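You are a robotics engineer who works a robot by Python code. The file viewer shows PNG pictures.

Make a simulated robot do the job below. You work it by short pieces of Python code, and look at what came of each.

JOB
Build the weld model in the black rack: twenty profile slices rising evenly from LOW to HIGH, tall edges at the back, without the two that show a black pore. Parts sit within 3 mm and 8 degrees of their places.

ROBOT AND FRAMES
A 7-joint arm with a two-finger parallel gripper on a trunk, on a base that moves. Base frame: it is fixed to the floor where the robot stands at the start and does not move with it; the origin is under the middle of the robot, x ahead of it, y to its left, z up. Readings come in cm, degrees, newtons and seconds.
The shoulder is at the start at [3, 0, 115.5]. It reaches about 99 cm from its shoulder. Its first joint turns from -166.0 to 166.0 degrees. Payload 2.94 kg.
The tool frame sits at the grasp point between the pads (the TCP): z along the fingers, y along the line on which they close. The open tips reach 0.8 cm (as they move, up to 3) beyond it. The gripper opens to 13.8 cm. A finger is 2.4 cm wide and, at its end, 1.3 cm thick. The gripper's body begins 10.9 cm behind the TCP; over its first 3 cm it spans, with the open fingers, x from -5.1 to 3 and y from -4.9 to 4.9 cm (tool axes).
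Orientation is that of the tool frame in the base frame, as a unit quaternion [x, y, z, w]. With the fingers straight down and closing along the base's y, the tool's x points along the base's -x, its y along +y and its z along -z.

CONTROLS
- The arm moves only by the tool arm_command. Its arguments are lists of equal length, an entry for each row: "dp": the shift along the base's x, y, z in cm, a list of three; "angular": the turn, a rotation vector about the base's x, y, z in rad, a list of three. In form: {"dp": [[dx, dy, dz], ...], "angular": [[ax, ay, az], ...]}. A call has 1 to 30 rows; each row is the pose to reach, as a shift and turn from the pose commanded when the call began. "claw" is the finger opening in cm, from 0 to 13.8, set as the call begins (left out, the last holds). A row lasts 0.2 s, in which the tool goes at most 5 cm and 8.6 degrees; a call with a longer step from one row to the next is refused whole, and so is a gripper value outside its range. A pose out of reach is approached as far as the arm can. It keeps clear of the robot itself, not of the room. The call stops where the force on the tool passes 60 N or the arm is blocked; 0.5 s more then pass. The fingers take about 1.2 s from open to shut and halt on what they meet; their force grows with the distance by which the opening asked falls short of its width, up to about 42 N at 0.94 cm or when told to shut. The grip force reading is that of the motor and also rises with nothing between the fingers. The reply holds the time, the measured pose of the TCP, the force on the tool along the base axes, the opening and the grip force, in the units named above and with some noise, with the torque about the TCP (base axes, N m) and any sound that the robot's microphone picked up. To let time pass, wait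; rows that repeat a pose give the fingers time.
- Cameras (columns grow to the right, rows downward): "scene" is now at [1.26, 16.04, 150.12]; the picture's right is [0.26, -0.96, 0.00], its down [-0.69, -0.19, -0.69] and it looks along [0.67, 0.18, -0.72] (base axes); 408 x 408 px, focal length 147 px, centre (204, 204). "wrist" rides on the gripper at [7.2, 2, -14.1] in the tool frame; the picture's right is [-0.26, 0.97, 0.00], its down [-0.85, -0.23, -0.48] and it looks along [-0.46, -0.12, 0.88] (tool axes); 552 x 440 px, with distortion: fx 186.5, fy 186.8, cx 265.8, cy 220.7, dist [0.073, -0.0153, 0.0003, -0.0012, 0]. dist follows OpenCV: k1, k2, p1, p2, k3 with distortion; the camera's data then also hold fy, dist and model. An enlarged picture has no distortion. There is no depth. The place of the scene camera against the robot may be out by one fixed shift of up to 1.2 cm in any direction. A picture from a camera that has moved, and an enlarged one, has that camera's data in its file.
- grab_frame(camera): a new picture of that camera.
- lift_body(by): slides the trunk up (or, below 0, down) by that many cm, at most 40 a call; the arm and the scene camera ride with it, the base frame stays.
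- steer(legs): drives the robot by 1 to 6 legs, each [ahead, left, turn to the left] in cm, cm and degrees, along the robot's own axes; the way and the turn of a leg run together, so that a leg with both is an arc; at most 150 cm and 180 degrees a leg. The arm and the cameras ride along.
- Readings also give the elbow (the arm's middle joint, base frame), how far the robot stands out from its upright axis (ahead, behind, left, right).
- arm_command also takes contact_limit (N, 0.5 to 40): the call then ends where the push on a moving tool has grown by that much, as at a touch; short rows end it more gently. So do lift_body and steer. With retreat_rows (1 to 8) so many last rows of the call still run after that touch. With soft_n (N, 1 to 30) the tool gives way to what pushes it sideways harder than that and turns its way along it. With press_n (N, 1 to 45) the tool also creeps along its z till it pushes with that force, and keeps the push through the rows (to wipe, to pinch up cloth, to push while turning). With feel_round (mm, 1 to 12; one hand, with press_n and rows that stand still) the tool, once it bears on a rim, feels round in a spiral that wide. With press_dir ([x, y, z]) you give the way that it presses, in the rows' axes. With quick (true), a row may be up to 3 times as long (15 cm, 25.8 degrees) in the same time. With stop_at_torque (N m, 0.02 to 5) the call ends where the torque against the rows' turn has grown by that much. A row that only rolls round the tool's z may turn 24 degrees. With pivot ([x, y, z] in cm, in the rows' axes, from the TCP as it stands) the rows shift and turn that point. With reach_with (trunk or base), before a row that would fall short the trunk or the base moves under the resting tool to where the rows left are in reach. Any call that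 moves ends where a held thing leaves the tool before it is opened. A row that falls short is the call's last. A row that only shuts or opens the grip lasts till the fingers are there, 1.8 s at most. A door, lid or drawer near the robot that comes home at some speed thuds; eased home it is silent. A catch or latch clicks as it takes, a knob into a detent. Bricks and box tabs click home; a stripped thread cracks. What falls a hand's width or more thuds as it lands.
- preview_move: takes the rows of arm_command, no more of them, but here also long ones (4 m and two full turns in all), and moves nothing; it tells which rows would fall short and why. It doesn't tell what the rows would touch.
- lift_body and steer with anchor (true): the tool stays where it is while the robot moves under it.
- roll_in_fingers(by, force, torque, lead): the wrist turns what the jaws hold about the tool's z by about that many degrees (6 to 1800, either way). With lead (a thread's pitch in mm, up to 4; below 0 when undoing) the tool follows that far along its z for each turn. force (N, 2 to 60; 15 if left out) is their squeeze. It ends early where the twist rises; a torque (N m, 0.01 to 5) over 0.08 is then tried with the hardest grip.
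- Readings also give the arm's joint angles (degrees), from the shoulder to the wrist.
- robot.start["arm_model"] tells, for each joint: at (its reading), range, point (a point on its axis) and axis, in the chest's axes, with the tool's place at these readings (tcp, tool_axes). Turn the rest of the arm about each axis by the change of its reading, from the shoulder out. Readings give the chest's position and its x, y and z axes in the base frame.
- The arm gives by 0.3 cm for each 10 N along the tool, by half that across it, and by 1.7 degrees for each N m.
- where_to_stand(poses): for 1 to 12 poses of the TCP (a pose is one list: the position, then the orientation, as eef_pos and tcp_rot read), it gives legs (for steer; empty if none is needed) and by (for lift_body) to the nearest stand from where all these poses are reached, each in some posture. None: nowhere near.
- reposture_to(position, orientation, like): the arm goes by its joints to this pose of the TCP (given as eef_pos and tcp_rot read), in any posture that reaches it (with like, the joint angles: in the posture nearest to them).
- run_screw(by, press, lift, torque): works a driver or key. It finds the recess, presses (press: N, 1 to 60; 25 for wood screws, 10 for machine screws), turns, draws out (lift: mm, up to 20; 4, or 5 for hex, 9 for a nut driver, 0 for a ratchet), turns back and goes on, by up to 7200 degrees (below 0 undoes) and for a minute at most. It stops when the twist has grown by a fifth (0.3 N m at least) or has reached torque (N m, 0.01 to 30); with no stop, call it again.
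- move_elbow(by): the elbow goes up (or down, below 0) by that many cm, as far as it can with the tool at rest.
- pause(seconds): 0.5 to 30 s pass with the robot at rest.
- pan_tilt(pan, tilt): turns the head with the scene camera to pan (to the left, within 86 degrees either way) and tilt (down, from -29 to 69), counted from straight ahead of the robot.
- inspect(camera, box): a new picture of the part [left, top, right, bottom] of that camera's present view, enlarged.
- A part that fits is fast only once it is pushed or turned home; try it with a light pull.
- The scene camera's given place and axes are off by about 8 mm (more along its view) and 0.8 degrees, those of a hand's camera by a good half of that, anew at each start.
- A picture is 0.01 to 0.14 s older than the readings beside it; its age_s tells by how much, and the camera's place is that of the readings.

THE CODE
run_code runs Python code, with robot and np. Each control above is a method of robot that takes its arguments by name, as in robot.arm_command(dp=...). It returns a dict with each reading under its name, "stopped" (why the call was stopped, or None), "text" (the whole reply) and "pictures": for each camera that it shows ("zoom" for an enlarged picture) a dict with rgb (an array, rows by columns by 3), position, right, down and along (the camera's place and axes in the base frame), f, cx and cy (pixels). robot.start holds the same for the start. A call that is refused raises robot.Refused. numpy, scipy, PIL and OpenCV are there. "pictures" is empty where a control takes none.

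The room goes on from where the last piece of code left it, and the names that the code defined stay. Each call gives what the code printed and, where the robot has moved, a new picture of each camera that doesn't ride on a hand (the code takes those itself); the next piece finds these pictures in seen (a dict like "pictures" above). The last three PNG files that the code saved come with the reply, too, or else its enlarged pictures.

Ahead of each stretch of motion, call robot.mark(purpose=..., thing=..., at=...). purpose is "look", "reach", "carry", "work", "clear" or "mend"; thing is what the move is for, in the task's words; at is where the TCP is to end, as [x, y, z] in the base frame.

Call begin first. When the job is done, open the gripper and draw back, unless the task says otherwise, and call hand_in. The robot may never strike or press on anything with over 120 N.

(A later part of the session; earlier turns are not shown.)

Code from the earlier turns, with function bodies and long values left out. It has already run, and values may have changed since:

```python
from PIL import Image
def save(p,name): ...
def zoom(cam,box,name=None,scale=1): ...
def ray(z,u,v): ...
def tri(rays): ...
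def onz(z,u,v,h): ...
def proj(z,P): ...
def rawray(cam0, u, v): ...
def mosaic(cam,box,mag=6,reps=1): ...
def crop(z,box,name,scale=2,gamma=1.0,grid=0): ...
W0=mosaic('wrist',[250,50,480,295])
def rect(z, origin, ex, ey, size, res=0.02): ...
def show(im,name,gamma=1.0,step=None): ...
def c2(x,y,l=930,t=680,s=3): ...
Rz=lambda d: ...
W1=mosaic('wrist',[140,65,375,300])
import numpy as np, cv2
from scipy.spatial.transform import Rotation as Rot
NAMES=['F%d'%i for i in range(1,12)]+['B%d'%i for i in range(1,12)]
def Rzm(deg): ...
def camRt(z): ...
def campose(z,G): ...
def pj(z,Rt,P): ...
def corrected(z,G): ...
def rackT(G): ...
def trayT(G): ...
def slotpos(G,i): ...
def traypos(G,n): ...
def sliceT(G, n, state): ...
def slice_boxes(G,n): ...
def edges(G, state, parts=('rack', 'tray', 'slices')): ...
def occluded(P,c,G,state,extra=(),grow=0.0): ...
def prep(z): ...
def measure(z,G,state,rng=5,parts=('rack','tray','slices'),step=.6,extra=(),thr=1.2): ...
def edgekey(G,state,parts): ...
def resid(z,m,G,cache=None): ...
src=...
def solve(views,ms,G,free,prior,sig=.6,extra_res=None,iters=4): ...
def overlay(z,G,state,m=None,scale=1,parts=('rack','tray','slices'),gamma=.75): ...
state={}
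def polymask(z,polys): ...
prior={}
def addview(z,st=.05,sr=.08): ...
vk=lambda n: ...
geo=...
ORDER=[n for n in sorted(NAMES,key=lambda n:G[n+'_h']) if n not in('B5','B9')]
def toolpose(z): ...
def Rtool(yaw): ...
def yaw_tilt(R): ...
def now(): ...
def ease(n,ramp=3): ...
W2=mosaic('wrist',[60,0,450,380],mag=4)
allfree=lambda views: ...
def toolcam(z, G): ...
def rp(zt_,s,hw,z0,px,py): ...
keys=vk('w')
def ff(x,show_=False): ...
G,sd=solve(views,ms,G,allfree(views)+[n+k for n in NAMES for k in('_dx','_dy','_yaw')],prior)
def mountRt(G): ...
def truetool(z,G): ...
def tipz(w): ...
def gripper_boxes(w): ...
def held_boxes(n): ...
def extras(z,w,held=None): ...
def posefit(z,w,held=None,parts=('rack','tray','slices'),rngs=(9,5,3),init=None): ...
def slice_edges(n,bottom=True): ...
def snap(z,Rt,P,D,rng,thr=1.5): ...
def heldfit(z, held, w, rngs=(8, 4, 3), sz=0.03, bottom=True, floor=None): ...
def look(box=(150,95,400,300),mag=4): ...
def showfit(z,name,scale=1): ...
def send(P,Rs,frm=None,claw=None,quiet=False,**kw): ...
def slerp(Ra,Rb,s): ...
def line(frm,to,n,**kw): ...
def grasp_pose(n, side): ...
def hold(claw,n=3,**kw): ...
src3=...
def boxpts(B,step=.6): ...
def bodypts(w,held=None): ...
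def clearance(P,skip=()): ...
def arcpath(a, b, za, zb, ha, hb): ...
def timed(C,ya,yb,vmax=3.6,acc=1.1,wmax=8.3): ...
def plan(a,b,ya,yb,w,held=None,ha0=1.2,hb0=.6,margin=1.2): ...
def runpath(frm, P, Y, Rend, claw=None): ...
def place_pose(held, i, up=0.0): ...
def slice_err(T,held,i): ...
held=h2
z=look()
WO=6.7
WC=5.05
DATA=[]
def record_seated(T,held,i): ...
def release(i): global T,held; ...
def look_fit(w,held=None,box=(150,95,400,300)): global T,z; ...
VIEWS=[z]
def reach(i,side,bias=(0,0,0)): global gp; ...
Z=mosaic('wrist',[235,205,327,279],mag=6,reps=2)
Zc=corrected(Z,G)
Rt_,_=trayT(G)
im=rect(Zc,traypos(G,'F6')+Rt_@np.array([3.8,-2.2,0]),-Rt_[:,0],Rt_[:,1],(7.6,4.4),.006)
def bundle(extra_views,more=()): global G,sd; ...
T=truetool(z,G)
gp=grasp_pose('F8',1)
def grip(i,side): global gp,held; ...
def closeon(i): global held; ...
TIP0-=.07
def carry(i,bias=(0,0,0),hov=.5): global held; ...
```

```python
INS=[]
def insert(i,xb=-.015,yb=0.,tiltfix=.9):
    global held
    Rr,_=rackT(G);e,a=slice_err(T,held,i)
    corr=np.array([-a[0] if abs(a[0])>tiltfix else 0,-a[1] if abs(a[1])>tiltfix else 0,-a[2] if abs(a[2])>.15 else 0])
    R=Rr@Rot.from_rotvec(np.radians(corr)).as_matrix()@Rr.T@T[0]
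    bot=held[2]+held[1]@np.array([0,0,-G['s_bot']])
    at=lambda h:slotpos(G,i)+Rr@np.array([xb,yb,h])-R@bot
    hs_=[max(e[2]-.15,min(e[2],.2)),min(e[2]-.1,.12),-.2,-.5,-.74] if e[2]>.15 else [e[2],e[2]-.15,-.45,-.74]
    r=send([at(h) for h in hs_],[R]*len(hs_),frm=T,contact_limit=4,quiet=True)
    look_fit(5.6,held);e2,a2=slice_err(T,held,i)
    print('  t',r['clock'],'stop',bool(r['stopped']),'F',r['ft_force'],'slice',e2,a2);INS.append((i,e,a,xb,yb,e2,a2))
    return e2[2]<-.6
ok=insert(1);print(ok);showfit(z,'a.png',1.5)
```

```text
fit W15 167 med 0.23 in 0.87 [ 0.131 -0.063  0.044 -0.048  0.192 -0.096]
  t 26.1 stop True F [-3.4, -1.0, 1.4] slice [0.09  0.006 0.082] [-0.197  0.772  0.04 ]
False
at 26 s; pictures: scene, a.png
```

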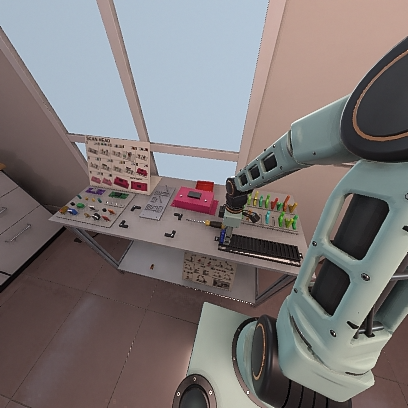

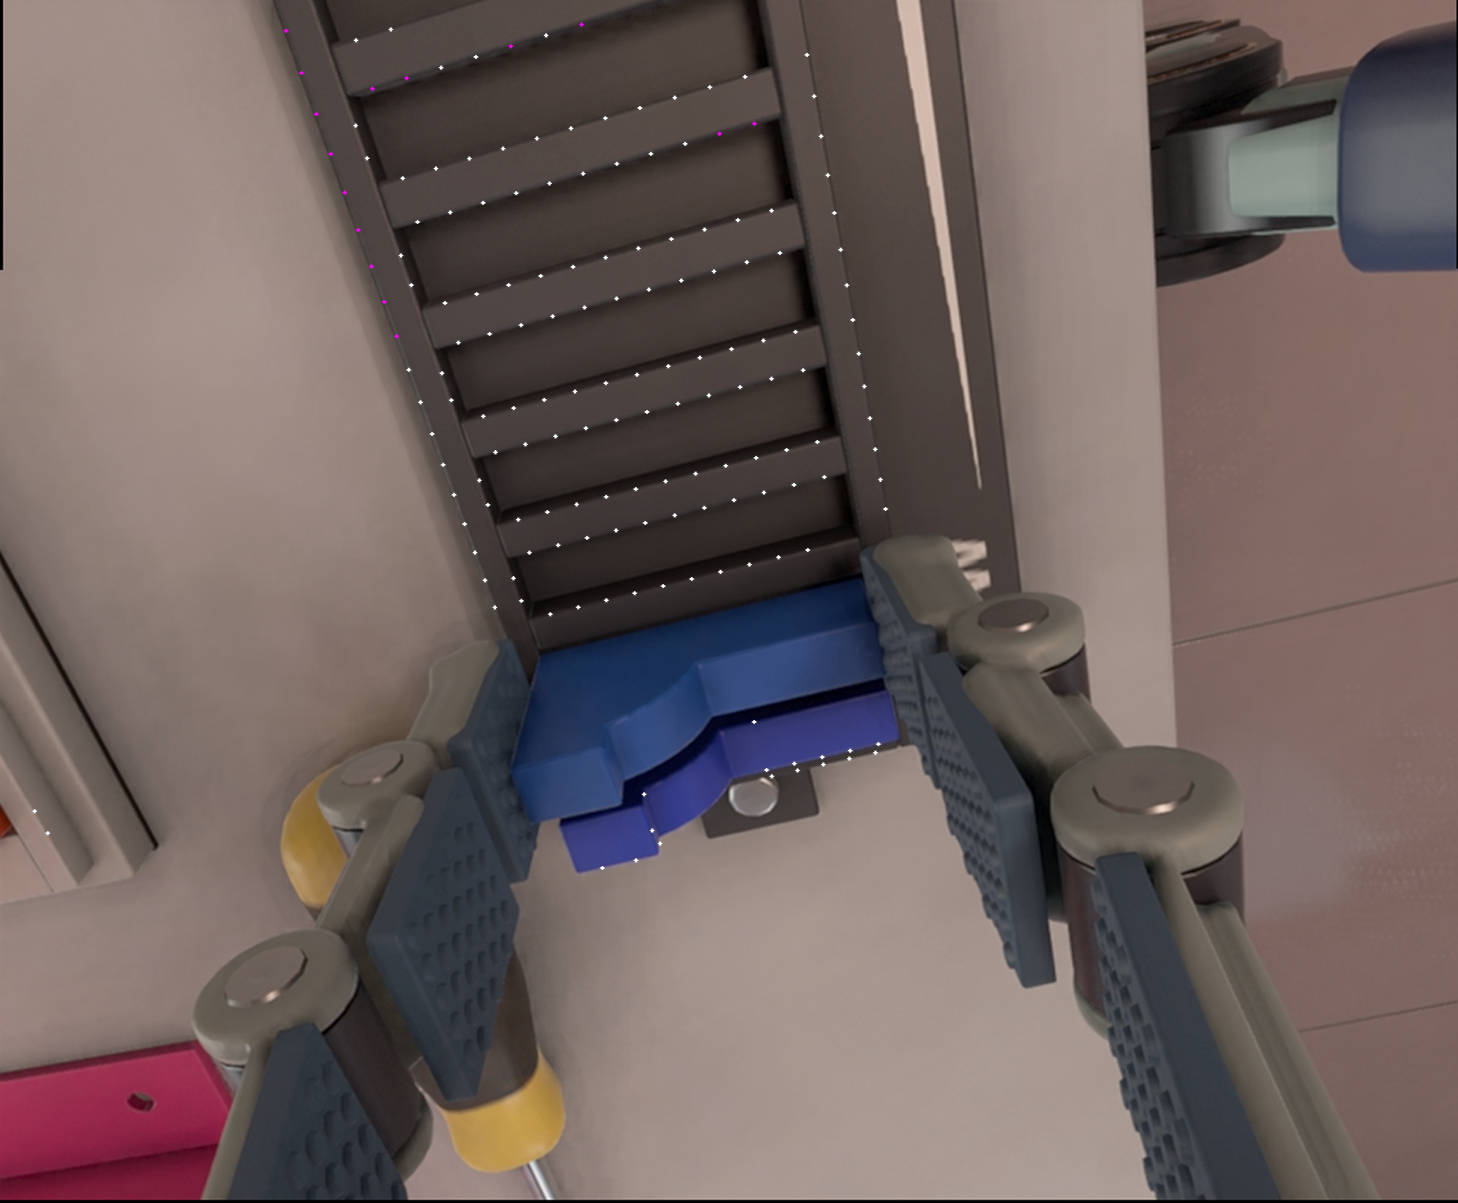

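```python
ok=insert(1,xb=-.055);print(ok);showfit(z,'a.png',1.5)
```

```text
fit W16 169 med 0.27 in 0.88 [-0.009  0.037  0.077  0.038 -0.001 -0.168]
  t 27.8 stop True F [-0.7, -0.8, -0.4] slice [ 0.007  0.007 -0.657] [-0.273  0.43  -0.189]
True
at 28 s; pictures: scene, a.png
```

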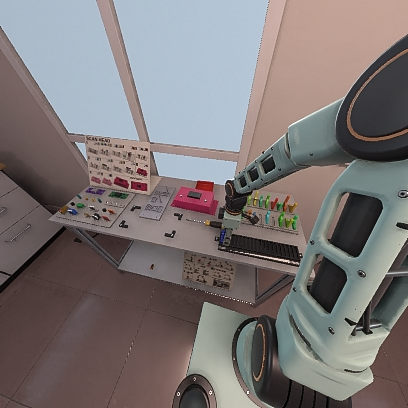

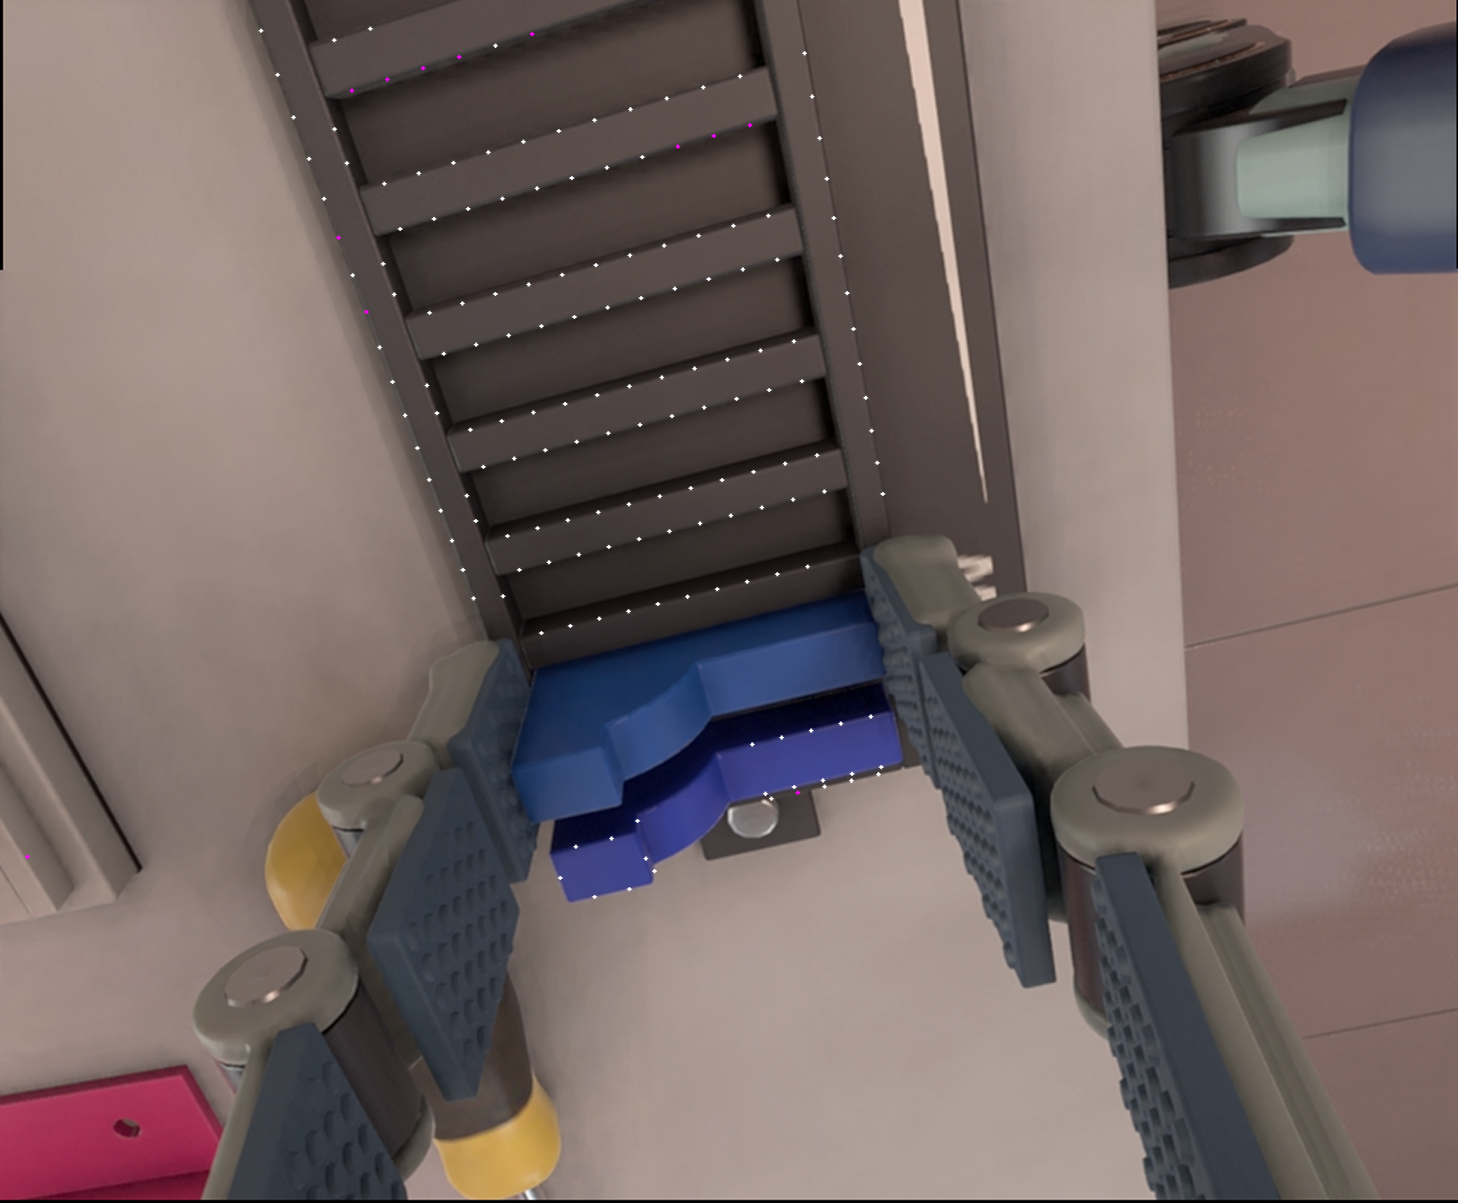

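```python
src3b=src3.replace("    for i in range(1,len(vm)): vm[i]=min(vm[i],np.sqrt(vm[i-1]**2+2*acc*ds[i-1]))","    vm=np.minimum(vm,.07+.8*(s[-1]-s))\n    for i in range(1,len(vm)): vm[i]=min(vm[i],np.sqrt(vm[i-1]**2+2*acc*ds[i-1]))")
exec(src3b)
release(1);look_fit(WO)
reach(2,1)
grip(2,1);showfit(z,'a.png')
hv=place_pose(held,2,G['s_bot']+.5);P,Y=plan(T[1],hv[1],yaw_tilt(T[0])[0],yaw_tilt(hv[0])[0],5.6,held,ha0=1.2,hb0=1.3);print(np.c_[P,Y])
```

```text
t 28.3 stop None F [-0.4, -0.9, -0.4] tq [0.01, 0.02, -0.01] w 6.73 0.1
  fit W17 218 med 0.32 in 0.89 [-0.029  0.021  0.056  0.112 -0.052 -0.154]
  plan ha 1.2 hb 1.2 e 4 11 len 28.2 apex 101.0 rows 14 clear 1.28
  t 31.5 stop None err [ 0.017  0.075 -0.008] F [0.0, -0.6, 0.9] w 6.73 0.1 j [14.1, 37.7, 22.0, 97.1, -17.7, 48.8, -75.8]
  fit W18 204 med 0.25 in 0.91 [ 0.051 -0.042 -0.051 -0.008 -0.012  0.016]
  arrival [ 0.068  0.032 -0.06 ] yaw 0.28 [0.032 0.192]
  t 32.6 stop None err [-0.04  -0.093  0.003] yaw 90.96 tilt [-0.019  0.243] F [0.9, -0.5, -0.5] w 6.73 0.2
  fit W19 172 med 0.24 in 0.91 [ 0.059  0.028 -0.123  0.052 -0.022 -0.074]
  at grasp [ 0.034 -0.053 -0.112] yaw -0.23
  t 33.4 stop None F [-0.1, -0.6, 0.0] tq [0.01, 0.0, 0.0] w 5.6 20.8
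  fit W20 146 med 0.21 in 0.92 [ 0.146 -0.048 -0.122  0.003  0.012  0.042]
  held [0.229 0.045 2.496] (45, 0.28170765432026146, array([-0.017,  0.017, -0.004, -0.335, -0.522,  0.075]))
  plan ha 5.7 hb 1.3 e 8 3 len 30.8 apex 102.1 rows 30 clear 1.26
[[ 58.797  23.331  93.777  90.909]
 [ 58.797  23.331  95.569  90.909]
 [ 58.797  23.331  98.093  90.909]
 [ 58.636  23.429  99.951  87.722]
 [ 58.16   23.718 100.913  79.983]
 [ 57.535  24.097 101.498  71.936]
 [ 56.796  24.546 101.864  63.89 ]
 [ 56.011  25.022 102.059  55.844]
 [ 55.21   25.509 102.13   47.797]
 [ 54.406  25.996 102.112  39.751]
 [ 53.606  26.482 102.025  31.705]
 [ 52.811  26.964 101.885  23.658]
 [ 52.023  27.442 101.701  15.612]
 [ 51.242  27.917 101.479   7.566]
 [ 50.468  28.386 101.225  -0.481]
 [ 49.702  28.851 100.941  -8.527]
 [ 48.943  29.312 100.63  -16.573]
 [ 48.193  29.767 100.294 -24.62 ]
 [ 47.451  30.217  99.932 -32.666]
 [ 46.719  30.662  99.544 -40.712]
 [ 45.997  31.1    99.129 -48.759]
 [ 45.288  31.53   98.686 -56.805]
 [ 44.596  31.95   98.209 -64.851]
 [ 43.925  32.357  97.691 -72.898]
 [ 43.267  32.756  97.096 -80.832]
 [ 42.478  33.235  96.039 -86.825]
 [ 42.363  33.305  95.085 -87.188]
 [ 42.363  33.305  94.594 -87.188]
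 [ 42.363  33.305  94.368 -87.188]
 [ 42.363  33.305  94.263 -87.188]]
at 33 s; pictures: scene, a.png
```

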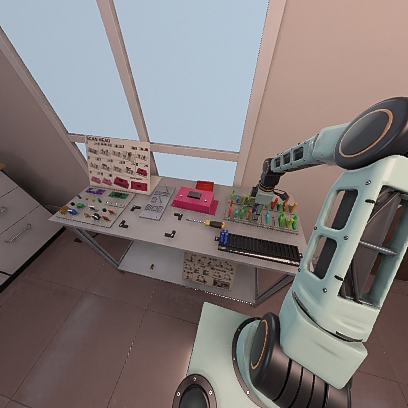

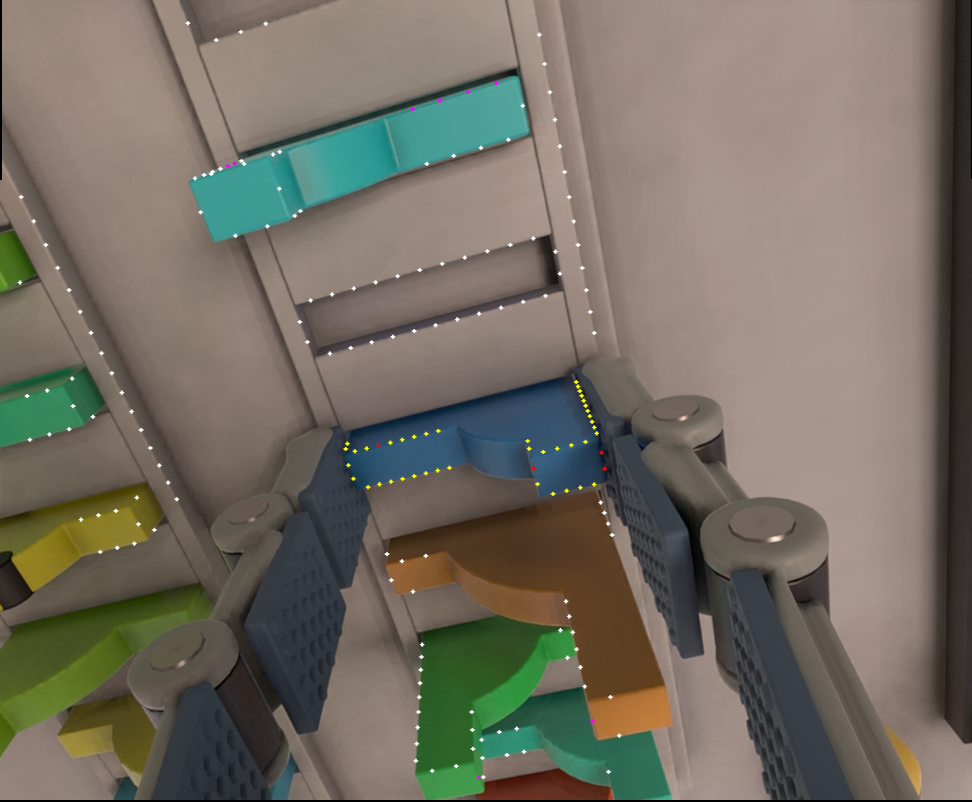

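```python
_timed=timed
def timed(C,ya,yb):
    for kw in(dict(),dict(wmax=8.5,acc=1.3),dict(wmax=8.55,acc=1.7,vmax=4.2),dict(wmax=8.55,acc=2.3,vmax=4.6)):
        out=_timed(C,ya,yb,**kw)
        if len(out[0])<=30: return out
    P,Y,yaw,L=out
    k=len(P)-30
    keep=list(range(len(P)-1-k))+[len(P)-1]
    return P[keep],Y[keep],yaw,L
carry(2);showfit(z,'a.png',1.5)
```

```text
plan ha 5.7 hb 1.3 e 8 3 len 30.8 apex 102.1 rows 30 clear 1.26
  t 39.7 stop None err [-0.167  0.179  0.156] F [-0.2, 0.6, 0.1] w 5.6 20.5 j [-23.2, 18.5, -5.4, 127.1, 3.8, 34.7, 101.8]
  fit W21 222 med 0.54 in 0.81 [ 0.559 -0.048 -0.166 -0.103  1.449 -1.271]
  arrival [-0.127  0.141  0.043] held [0.249 0.015 2.486] (58, 0.3848591013279261, array([ 0.02 , -0.03 , -0.01 ,  0.268,  0.758, -0.287]))
  slice [-0.226  0.173  0.555] [ 0.678  1.646 -0.779]
at 40 s; pictures: scene, a.png
```

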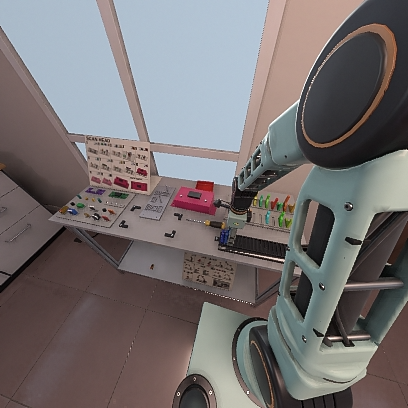

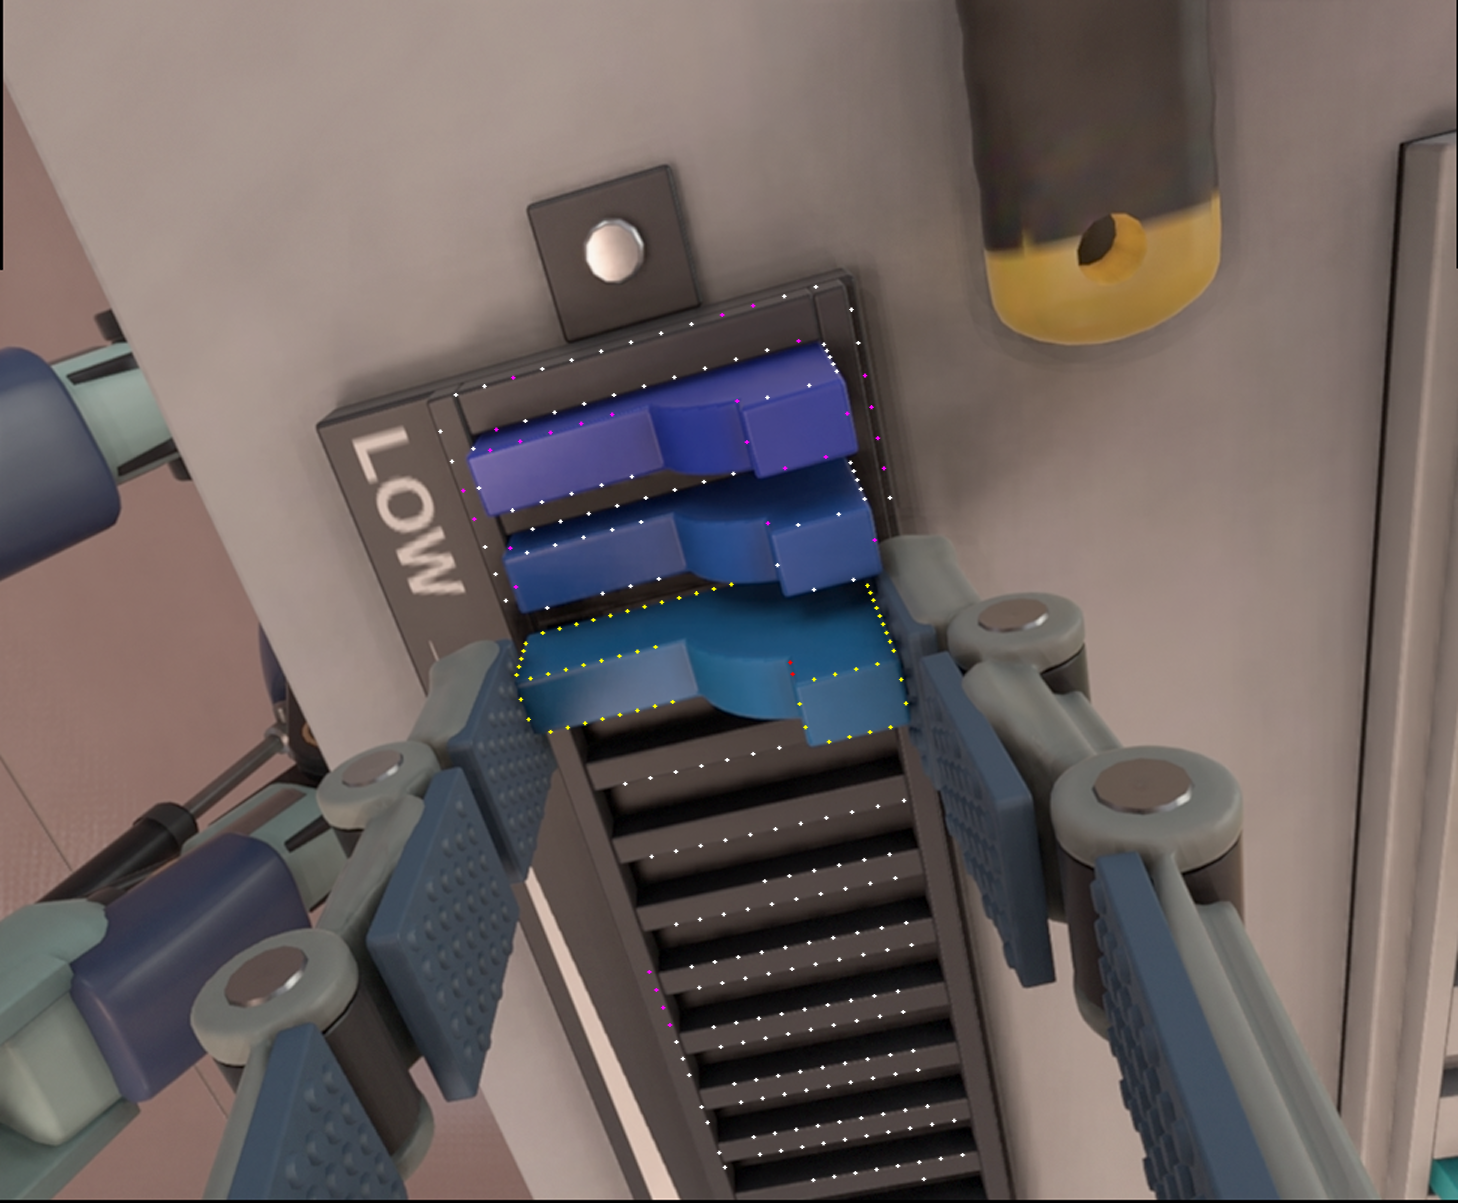

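```python
Rr,_=rackT(G)
# label plane and tabs, seen in the first two mosaics
c0=corrected(W0,G);c1=corrected(W1,G);o=np.array([G['r_x'],G['r_y'],G['r_z']])
for k,(a,b) in {'label fH':((79,477),(86,451)),'label fL':((1209,79),(1093,68)),'wedge H1':((211,448),(205,422)),'wedge H2':((218,482),(221,454)),'wedge tip':((1059,151),(961,137)),'tabH f':((59,619),(112,583)),'tabH b':((80,681),(146,643)),'tabL f':((1241,223),(1174,204)),'tabL b':((1231,306),(1184,283))}.items():
    p,e=tri([ray(c0,*a),ray(c1,*b)]);print(k,Rr.T@(p-o),np.round(e[0],3))
im=rect(c1,o+Rr@np.array([-2.5,19,-.98]),-Rr[:,1],-Rr[:,0],(38,4),.025);show(im,'a.png',.6,40)
```

```text
label fH [ -5.508 -17.394  -0.871] 0.043
label fL [-5.47  17.482 -0.903] 0.003
wedge H1 [ -5.027 -12.918  -0.693] 0.018
wedge H2 [ -3.949 -12.958  -0.762] 0.01
wedge tip [-4.994 13.306 -0.708] 0.002
tabH f [ -1.209 -19.609  -1.77 ] 0.015
tabH b [  1.153 -19.58   -1.672] 0.012
tabL f [-1.166 19.629 -1.743] 0.007
tabL b [ 1.186 19.644 -1.71 ] 0.015
at 40 s; pictures: a.png
```

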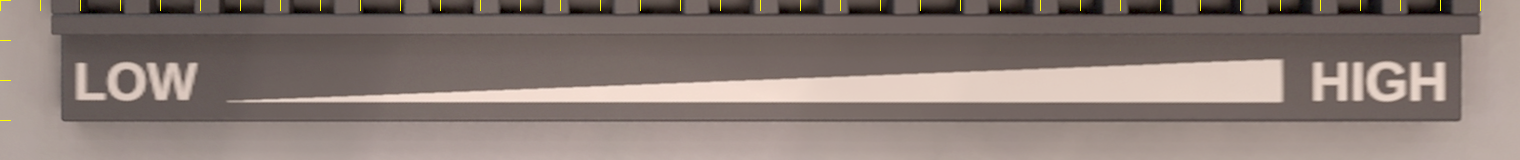

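```python
G.update(l_z=-.73,l_x=-5.49,l_wx=-5.02,l_wx2=-3.95,l_wy=-12.94,l_wy2=13.4,b_z=-1.73,b_x=1.18,b_y=19.62)
srcb=src.replace("    if 'tray' in parts:\n","""        lz=G['l_z'];a_=np.array([G['l_wx2'],G['l_wy'],lz]);b_=np.array([G['l_wx'],G['l_wy2'],lz])
        add('label',T,[G['l_x'],-17.2,lz],[G['l_x'],17.2,lz])
        add('wedge',T,[G['l_wx'],-12.7,lz],[G['l_wx'],9,lz],[1,0,0],1)
        add('wedge',T,a_+.01*(b_-a_),a_+.83*(b_-a_),[-1,0,0],1)
        for s in(1,-1):
            add('tab',T,[-1.05,s*G['b_y'],G['b_z']],[1.05,s*G['b_y'],G['b_z']],[0,s,0],1)
            for q in(1,-1): add('tab',T,[q*G['b_x'],s*18.3,G['b_z']],[q*G['b_x'],s*19.5,G['b_z']],[q,0,0],1)
    if 'tray' in parts:
""")
srcb=srcb.replace("    objs=[(sliceT(G,n,state),slice_boxes(G,n),-0.004) for n in NAMES if state.get(n)!='hand']+list(extra)","    objs=[(sliceT(G,n,state),slice_boxes(G,n),-0.004) for n in NAMES if state.get(n)!='hand']+list(extra)+[(rackT(G),[([-3.32,-17.4,-2],[3.32,17.4,-.02])],0.)]")
srcb=srcb.replace("for a,b in((1,.45),(.75,.75),(.4,1)):","for a,b in((1.12,.3),(1,.55),(.8,.8),(.55,1),(.25,1.12)):").replace("bh=min(0.9+1.9*f,h-toe-.1);bl=1.3+1.6*f","bh=min(1.05+1.7*f,(h-toe-.2)/1.12);bl=1.3+1.45*f")
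exec(srcb)
def gripper_boxes(w):
    hw=w/2;tz=tipz(w)-.35;B=[([-5.1,-5,-13.2],[3.3,5,-11.3])]
    for s in(1,-1):
        for x,a,b,z0,z1 in((1.2,hw-.02,hw+1.3,tz-3,tz+.05),(1.35,hw+.4,hw+2.3,tz-8.6,tz-2.6),(1.2,hw-.02,hw+1,tz-7.6,tz-2),(1.3,hw+.3,hw+2.3,-13,tz-8.0)):
            B.append(([-x,min(s*a,s*b),z0],[x,max(s*a,s*b),z1]))
    return B
def posefit(z,w,held=None,parts=('rack','tray','slices'),rngs=(9,5,3),reset=False):
    ks=vk(z['name']);Pr=np.diag(1/np.array([.12,.12,.12,.1,.1,.1])**2)
    if reset:
        for k in ks:G[k]=0.
    x=np.array([G[k] for k in ks])
    for rng in rngs:
        m=measure(z,G,state,rng,parts=parts,extra=extras(z,w,held),step=.5);c={}
        def f(x):
            G.update(zip(ks,x));return resid(z,m,G,c)
        r=f(x);J=np.array([(f(x+1e-4*e)-r)/1e-4 for e in np.eye(6)]).T;dx=np.zeros(6)
        base=np.array([.5 if t in NAMES and state.get(t,'tray')!='tray' else 1. for t in m['tag']])
        for it in range(15):
            sc=max(.8,rng/2*.8**it);wt=base/(1+((r+J@dx)/sc)**2)/1.5**2
            dx=-np.linalg.solve(J.T@(J*wt[:,None])+Pr,J.T@(wt*r)+Pr@x)
        x=x+dx;f(x)
    z['m']=m;z['w']=w;z['held']=held;z['state']=dict(state)
    r=resid(z,m,G);return len(r),float(np.median(np.abs(r))),float(np.mean(np.abs(r)<1.2)),x
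lab=['l_z','l_x','l_wx','l_wx2','l_wy','l_wy2','b_z','b_x','b_y']
for k in lab: prior[k]=(G[k],.15)
prior['t_L']=(5.87,.02);prior['t_wall']=(.495,.02)
bundle([VIEWS[2]],lab);bundle([VIEWS[2]],lab);print({k:round(float(G[k]),3) for k in lab})
print(posefit(z,5.6,held,rngs=(16,10,5,3),reset=True));T=truetool(z,G)
held,info=heldfit(z,held,5.6);print(held[2],info,slice_err(T,held,2));showfit(z,'a.png',1.5)
```

```text
[('W0', 1203, 0.27), ('W1', 1399, 0.2), ('W2', 1072, 0.3), ('W11', 240, 0.28)]
{'r_x': 43.035, 'r_y': 20.805, 'r_z': 90.558, 'r_yaw': 2.894, 'r_w': 1.127, 'r_L': 5.719, 'r_wall': 0.467, 'r_end': 0.678, 't_x': 64.347, 't_y': 20.004, 't_z': 90.519, 't_yaw': 1.087, 't_row': 11.032, 't_wall': 0.488, 's_L': 5.574, 's_T': 0.972, 's_pw': 1.363, 's_toe': 1.018, 't_p': 3.208, 'r_p': 1.704, 't_w': 1.267, 't_L': 5.875}
[('W0', 1206, 0.27), ('W1', 1400, 0.2), ('W2', 1069, 0.3), ('W11', 240, 0.28)]
{'r_x': 43.035, 'r_y': 20.805, 'r_z': 90.558, 'r_yaw': 2.892, 'r_w': 1.127, 'r_L': 5.719, 'r_wall': 0.467, 'r_end': 0.678, 't_x': 64.347, 't_y': 20.004, 't_z': 90.519, 't_yaw': 1.087, 't_row': 11.032, 't_wall': 0.488, 's_L': 5.574, 's_T': 0.973, 's_pw': 1.363, 's_toe': 1.018, 't_p': 3.208, 'r_p': 1.704, 't_w': 1.267, 't_L': 5.875}
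{'l_z': -0.757, 'l_x': -5.466, 'l_wx': -5.026, 'l_wx2': -3.956, 'l_wy': -12.94, 'l_wy2': 13.796, 'b_z': -1.773, 'b_x': 1.211, 'b_y': 19.656}
(330, 0.38059869949559055, 0.906060606060606, array([ 0.047, -0.02 , -0.107, -0.001, -0.06 ,  0.075]))
[0.256 0.015 2.478] (54, 0.4698475880711633, array([ 0.007,  0.   , -0.007,  0.033,  0.096, -0.079])) (array([-0.129,  0.18 ,  0.556]), array([0.79 , 0.175, 0.698]))
at 40 s; pictures: a.png
```

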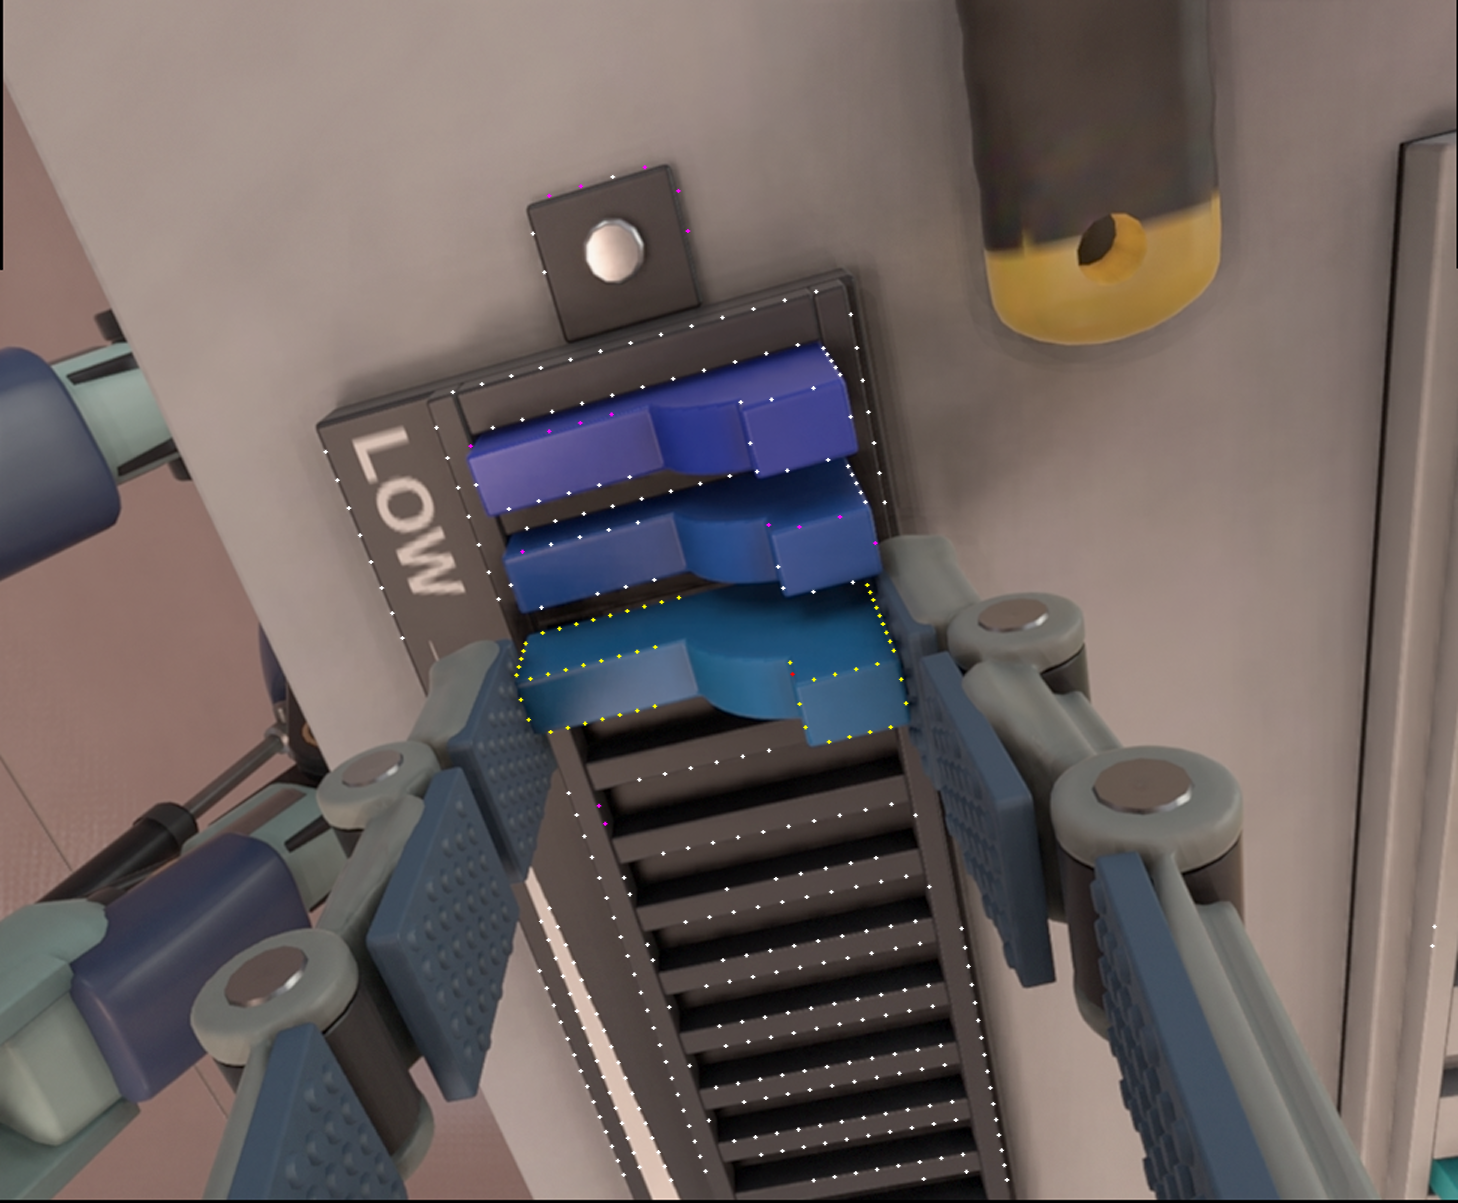

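```python
def align(i,xb=0.,yb=0.,h=.18,tiltfix=1.0):
    global held
    Rr,_=rackT(G);e,a=slice_err(T,held,i)
    corr=np.array([-a[0] if abs(a[0])>tiltfix else 0,-a[1] if abs(a[1])>tiltfix else 0,-a[2] if abs(a[2])>.15 else 0])
    R=Rr@Rot.from_rotvec(np.radians(corr)).as_matrix()@Rr.T@T[0]
    bot=held[2]+held[1]@np.array([0,0,-G['s_bot']])
    at=lambda h:slotpos(G,i)+Rr@np.array([xb,yb,h])-R@bot
    r=send([at(h+.4*(e[2]-h)),at(h)],[R]*2,frm=T,quiet=True)
    look_fit(5.6,held);held,info=heldfit(z,held,5.6);e2,a2=slice_err(T,held,i)
    print('  aligned t',r['clock'],'F',r['ft_force'],'slice',e2,a2);INS.append((i,e,a,xb,yb,e2,a2));return e2,a2
e,a=align(2,xb=-.03)
```

```text
fit W22 321 med 0.39 in 0.91 [-0.028  0.02  -0.196  0.019 -0.046  0.007]
  aligned t 40.4 F [-1.0, 0.0, -0.6] slice [-0.035 -0.062  0.167] [ 0.818  0.095 -0.341]
at 40 s; pictures: scene, 361_zoom.png, 362_zoom.png, 363_zoom.png
```

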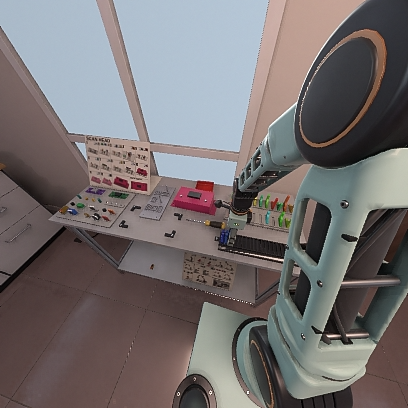

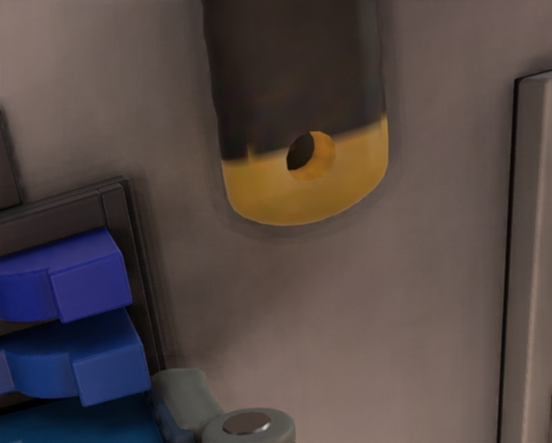

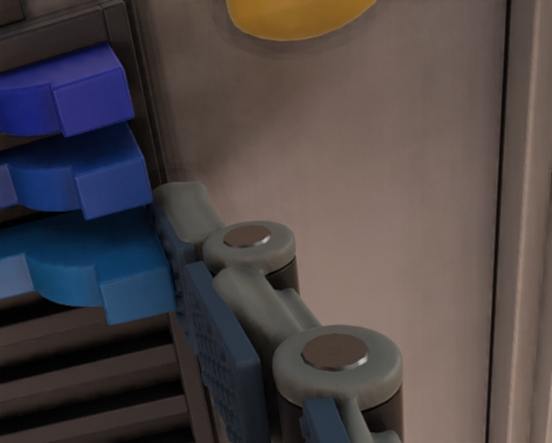

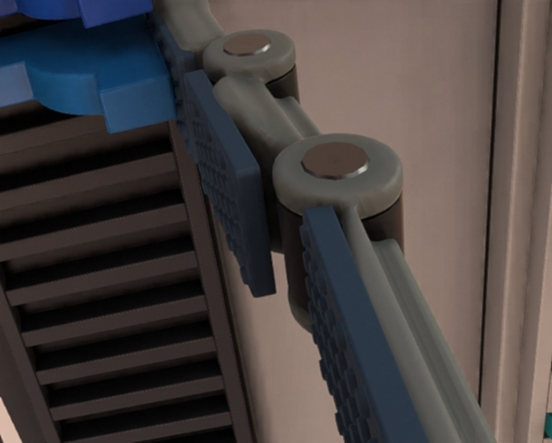

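```python
def insert(i,xb=-.015,yb=0.,tiltfix=1.2):
    global held
    Rr,_=rackT(G);e,a=slice_err(T,held,i)
    corr=np.array([-a[0] if abs(a[0])>tiltfix else 0,-a[1] if abs(a[1])>tiltfix else 0,-a[2] if abs(a[2])>.15 else 0])
    R=Rr@Rot.from_rotvec(np.radians(corr)).as_matrix()@Rr.T@T[0]
    bot=held[2]+held[1]@np.array([0,0,-G['s_bot']])
    at=lambda h:slotpos(G,i)+Rr@np.array([xb,yb,h])-R@bot
    hs_=[e[2]-.15,.12,-.2,-.5,-.72] if e[2]>.33 else ([e[2]-.05,-.1,-.45,-.72] if e[2]>.12 else [e[2]+.02,e[2]-.15,-.45,-.72])
    r=send([at(h) for h in hs_],[R]*len(hs_),frm=T,contact_limit=4,quiet=True)
    look_fit(5.6,held);e2,a2=slice_err(T,held,i)
    print('  insert t',r['clock'],'stop',bool(r['stopped']),'F',r['ft_force'],'slice',e2,a2);INS.append((i,e,a,xb,yb,e2,a2))
    return e2[2]<-.58
ok=insert(2,xb=-.02);print(ok);showfit(z,'a.png')
```

```text
fit W23 310 med 0.41 in 0.90 [-0.124  0.019 -0.133  0.022 -0.002  0.003]
  insert t 41.6 stop False F [0.6, -1.5, 0.6] slice [-0.071  0.027 -0.601] [0.635 0.023 0.244]
True
at 42 s; pictures: scene, a.png
```

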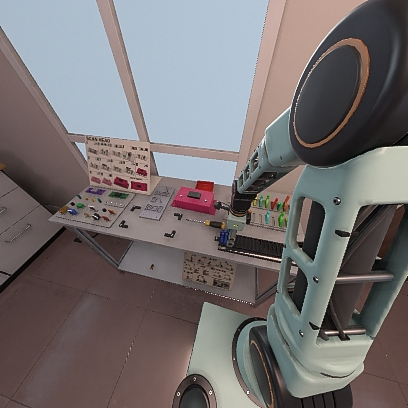

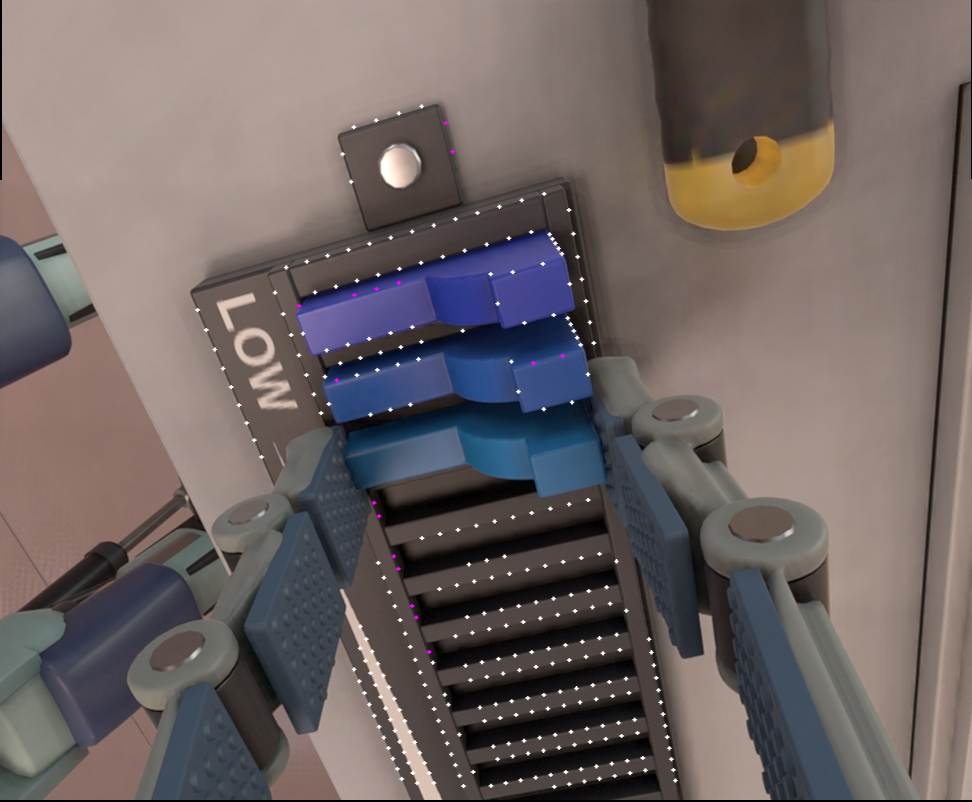

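```python
def side_now(): return int(np.sign(yaw_tilt(T[0])[0]))
release(2);look_fit(WO);showfit(z,'a.png')
reach(3,side_now());showfit(z,'b.png')
```

```text
t 42.3 stop None F [0.6, -0.2, 0.0] tq [0.0, -0.01, 0.02] w 6.72 1.0
  fit W24 348 med 0.33 in 0.90 [-0.082 -0.048 -0.054 -0.056 -0.059  0.052]
  plan ha 1.2 hb 2.7 e 8 8 len 36.7 apex 101.7 rows 16 clear 1.25
  t 45.8 stop None err [-0.029 -0.17   0.047] F [-0.1, -0.1, -0.3] w 6.66 0.0 j [-14.4, 53.6, -7.4, 63.4, 6.6, 63.6, 96.3]
  fit W25 172 med 0.40 in 0.94 [ 0.122  0.101 -0.053 -0.024 -0.066 -0.012]
  arrival [ 0.108 -0.075 -0.005] yaw -0.41 [-0.097  0.191]
at 46 s; pictures: scene, a.png, b.png
```

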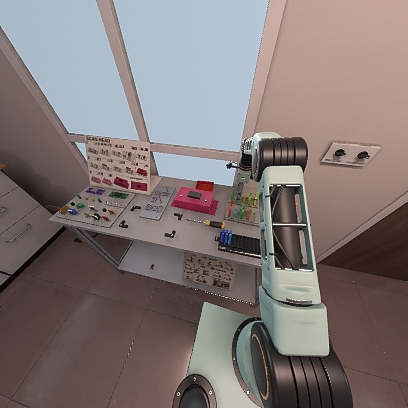

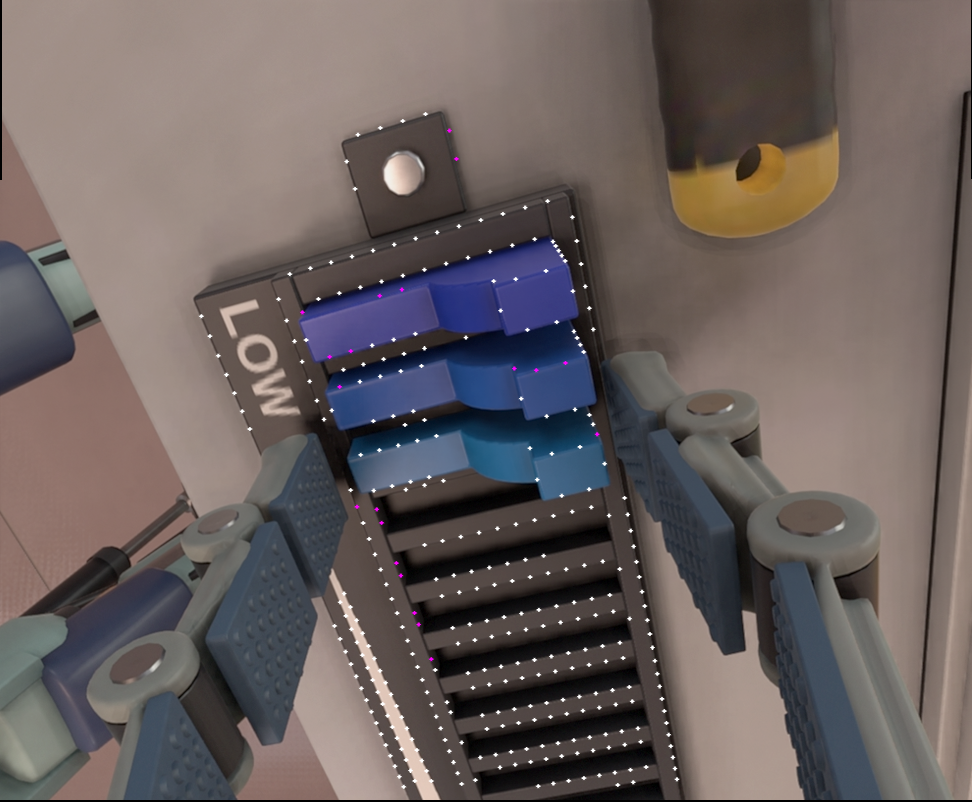

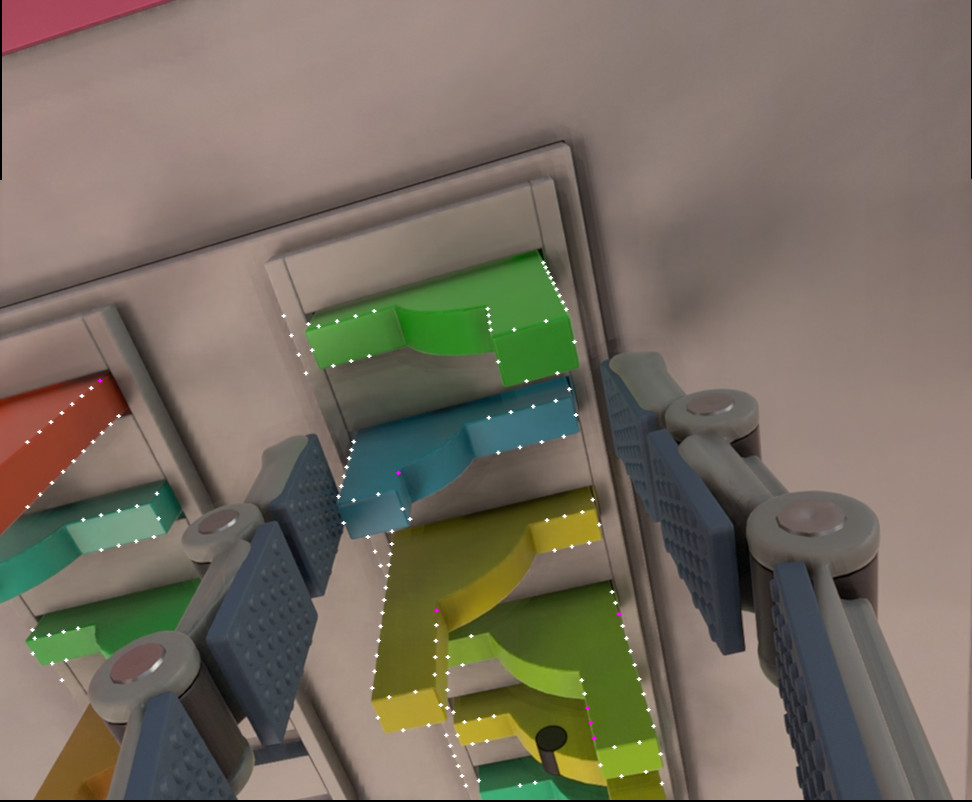

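```python
grip(3,side_now());showfit(z,'a.png')
carry(3);showfit(z,'b.png')
```

```text
t 46.8 stop None err [-0.015 -0.272 -0.048] yaw -88.83 tilt [-0.057  0.16 ] F [0.2, 0.7, 0.8] w 6.74 0.0
  fit W26 155 med 0.35 in 0.92 [ 0.016  0.118 -0.105 -0.03  -0.005  0.001]
  at grasp [ 0.003 -0.161 -0.149] yaw 0.09
  t 47.6 stop None F [-0.6, -0.2, 0.0] tq [-0.04, 0.02, 0.0] w 5.61 21.1
  fit W27 132 med 0.38 in 0.94 [ 0.015  0.046 -0.056 -0.054 -0.006 -0.003]
  held [-0.196  0.002  2.494] (46, 0.3947523319879449, array([-0.006,  0.097,  0.008,  0.208,  0.297,  0.3  ]))
  plan ha 4.2 hb 1.3 e 8 8 len 38.3 apex 102.4 rows 30 clear 1.30
  t 54.0 stop None err [ 0.095 -0.078  0.149] F [0.4, 0.0, 0.3] w 5.61 20.5 j [10.7, 20.4, 29.5, 127.7, -16.1, 35.6, -62.9]
  fit W28 274 med 0.43 in 0.85 [ 0.021  0.101 -0.011  0.028  0.053  0.034]
  arrival [0.099 0.031 0.14 ] held [-0.18   0.018  2.489] (70, 0.20913174658903277, array([ 0.016,  0.016, -0.005,  0.151, -0.49 ,  0.06 ]))
  slice [0.1   0.035 0.646] [ 0.818 -0.39  -0.042]
at 54 s; pictures: scene, a.png, b.png
```

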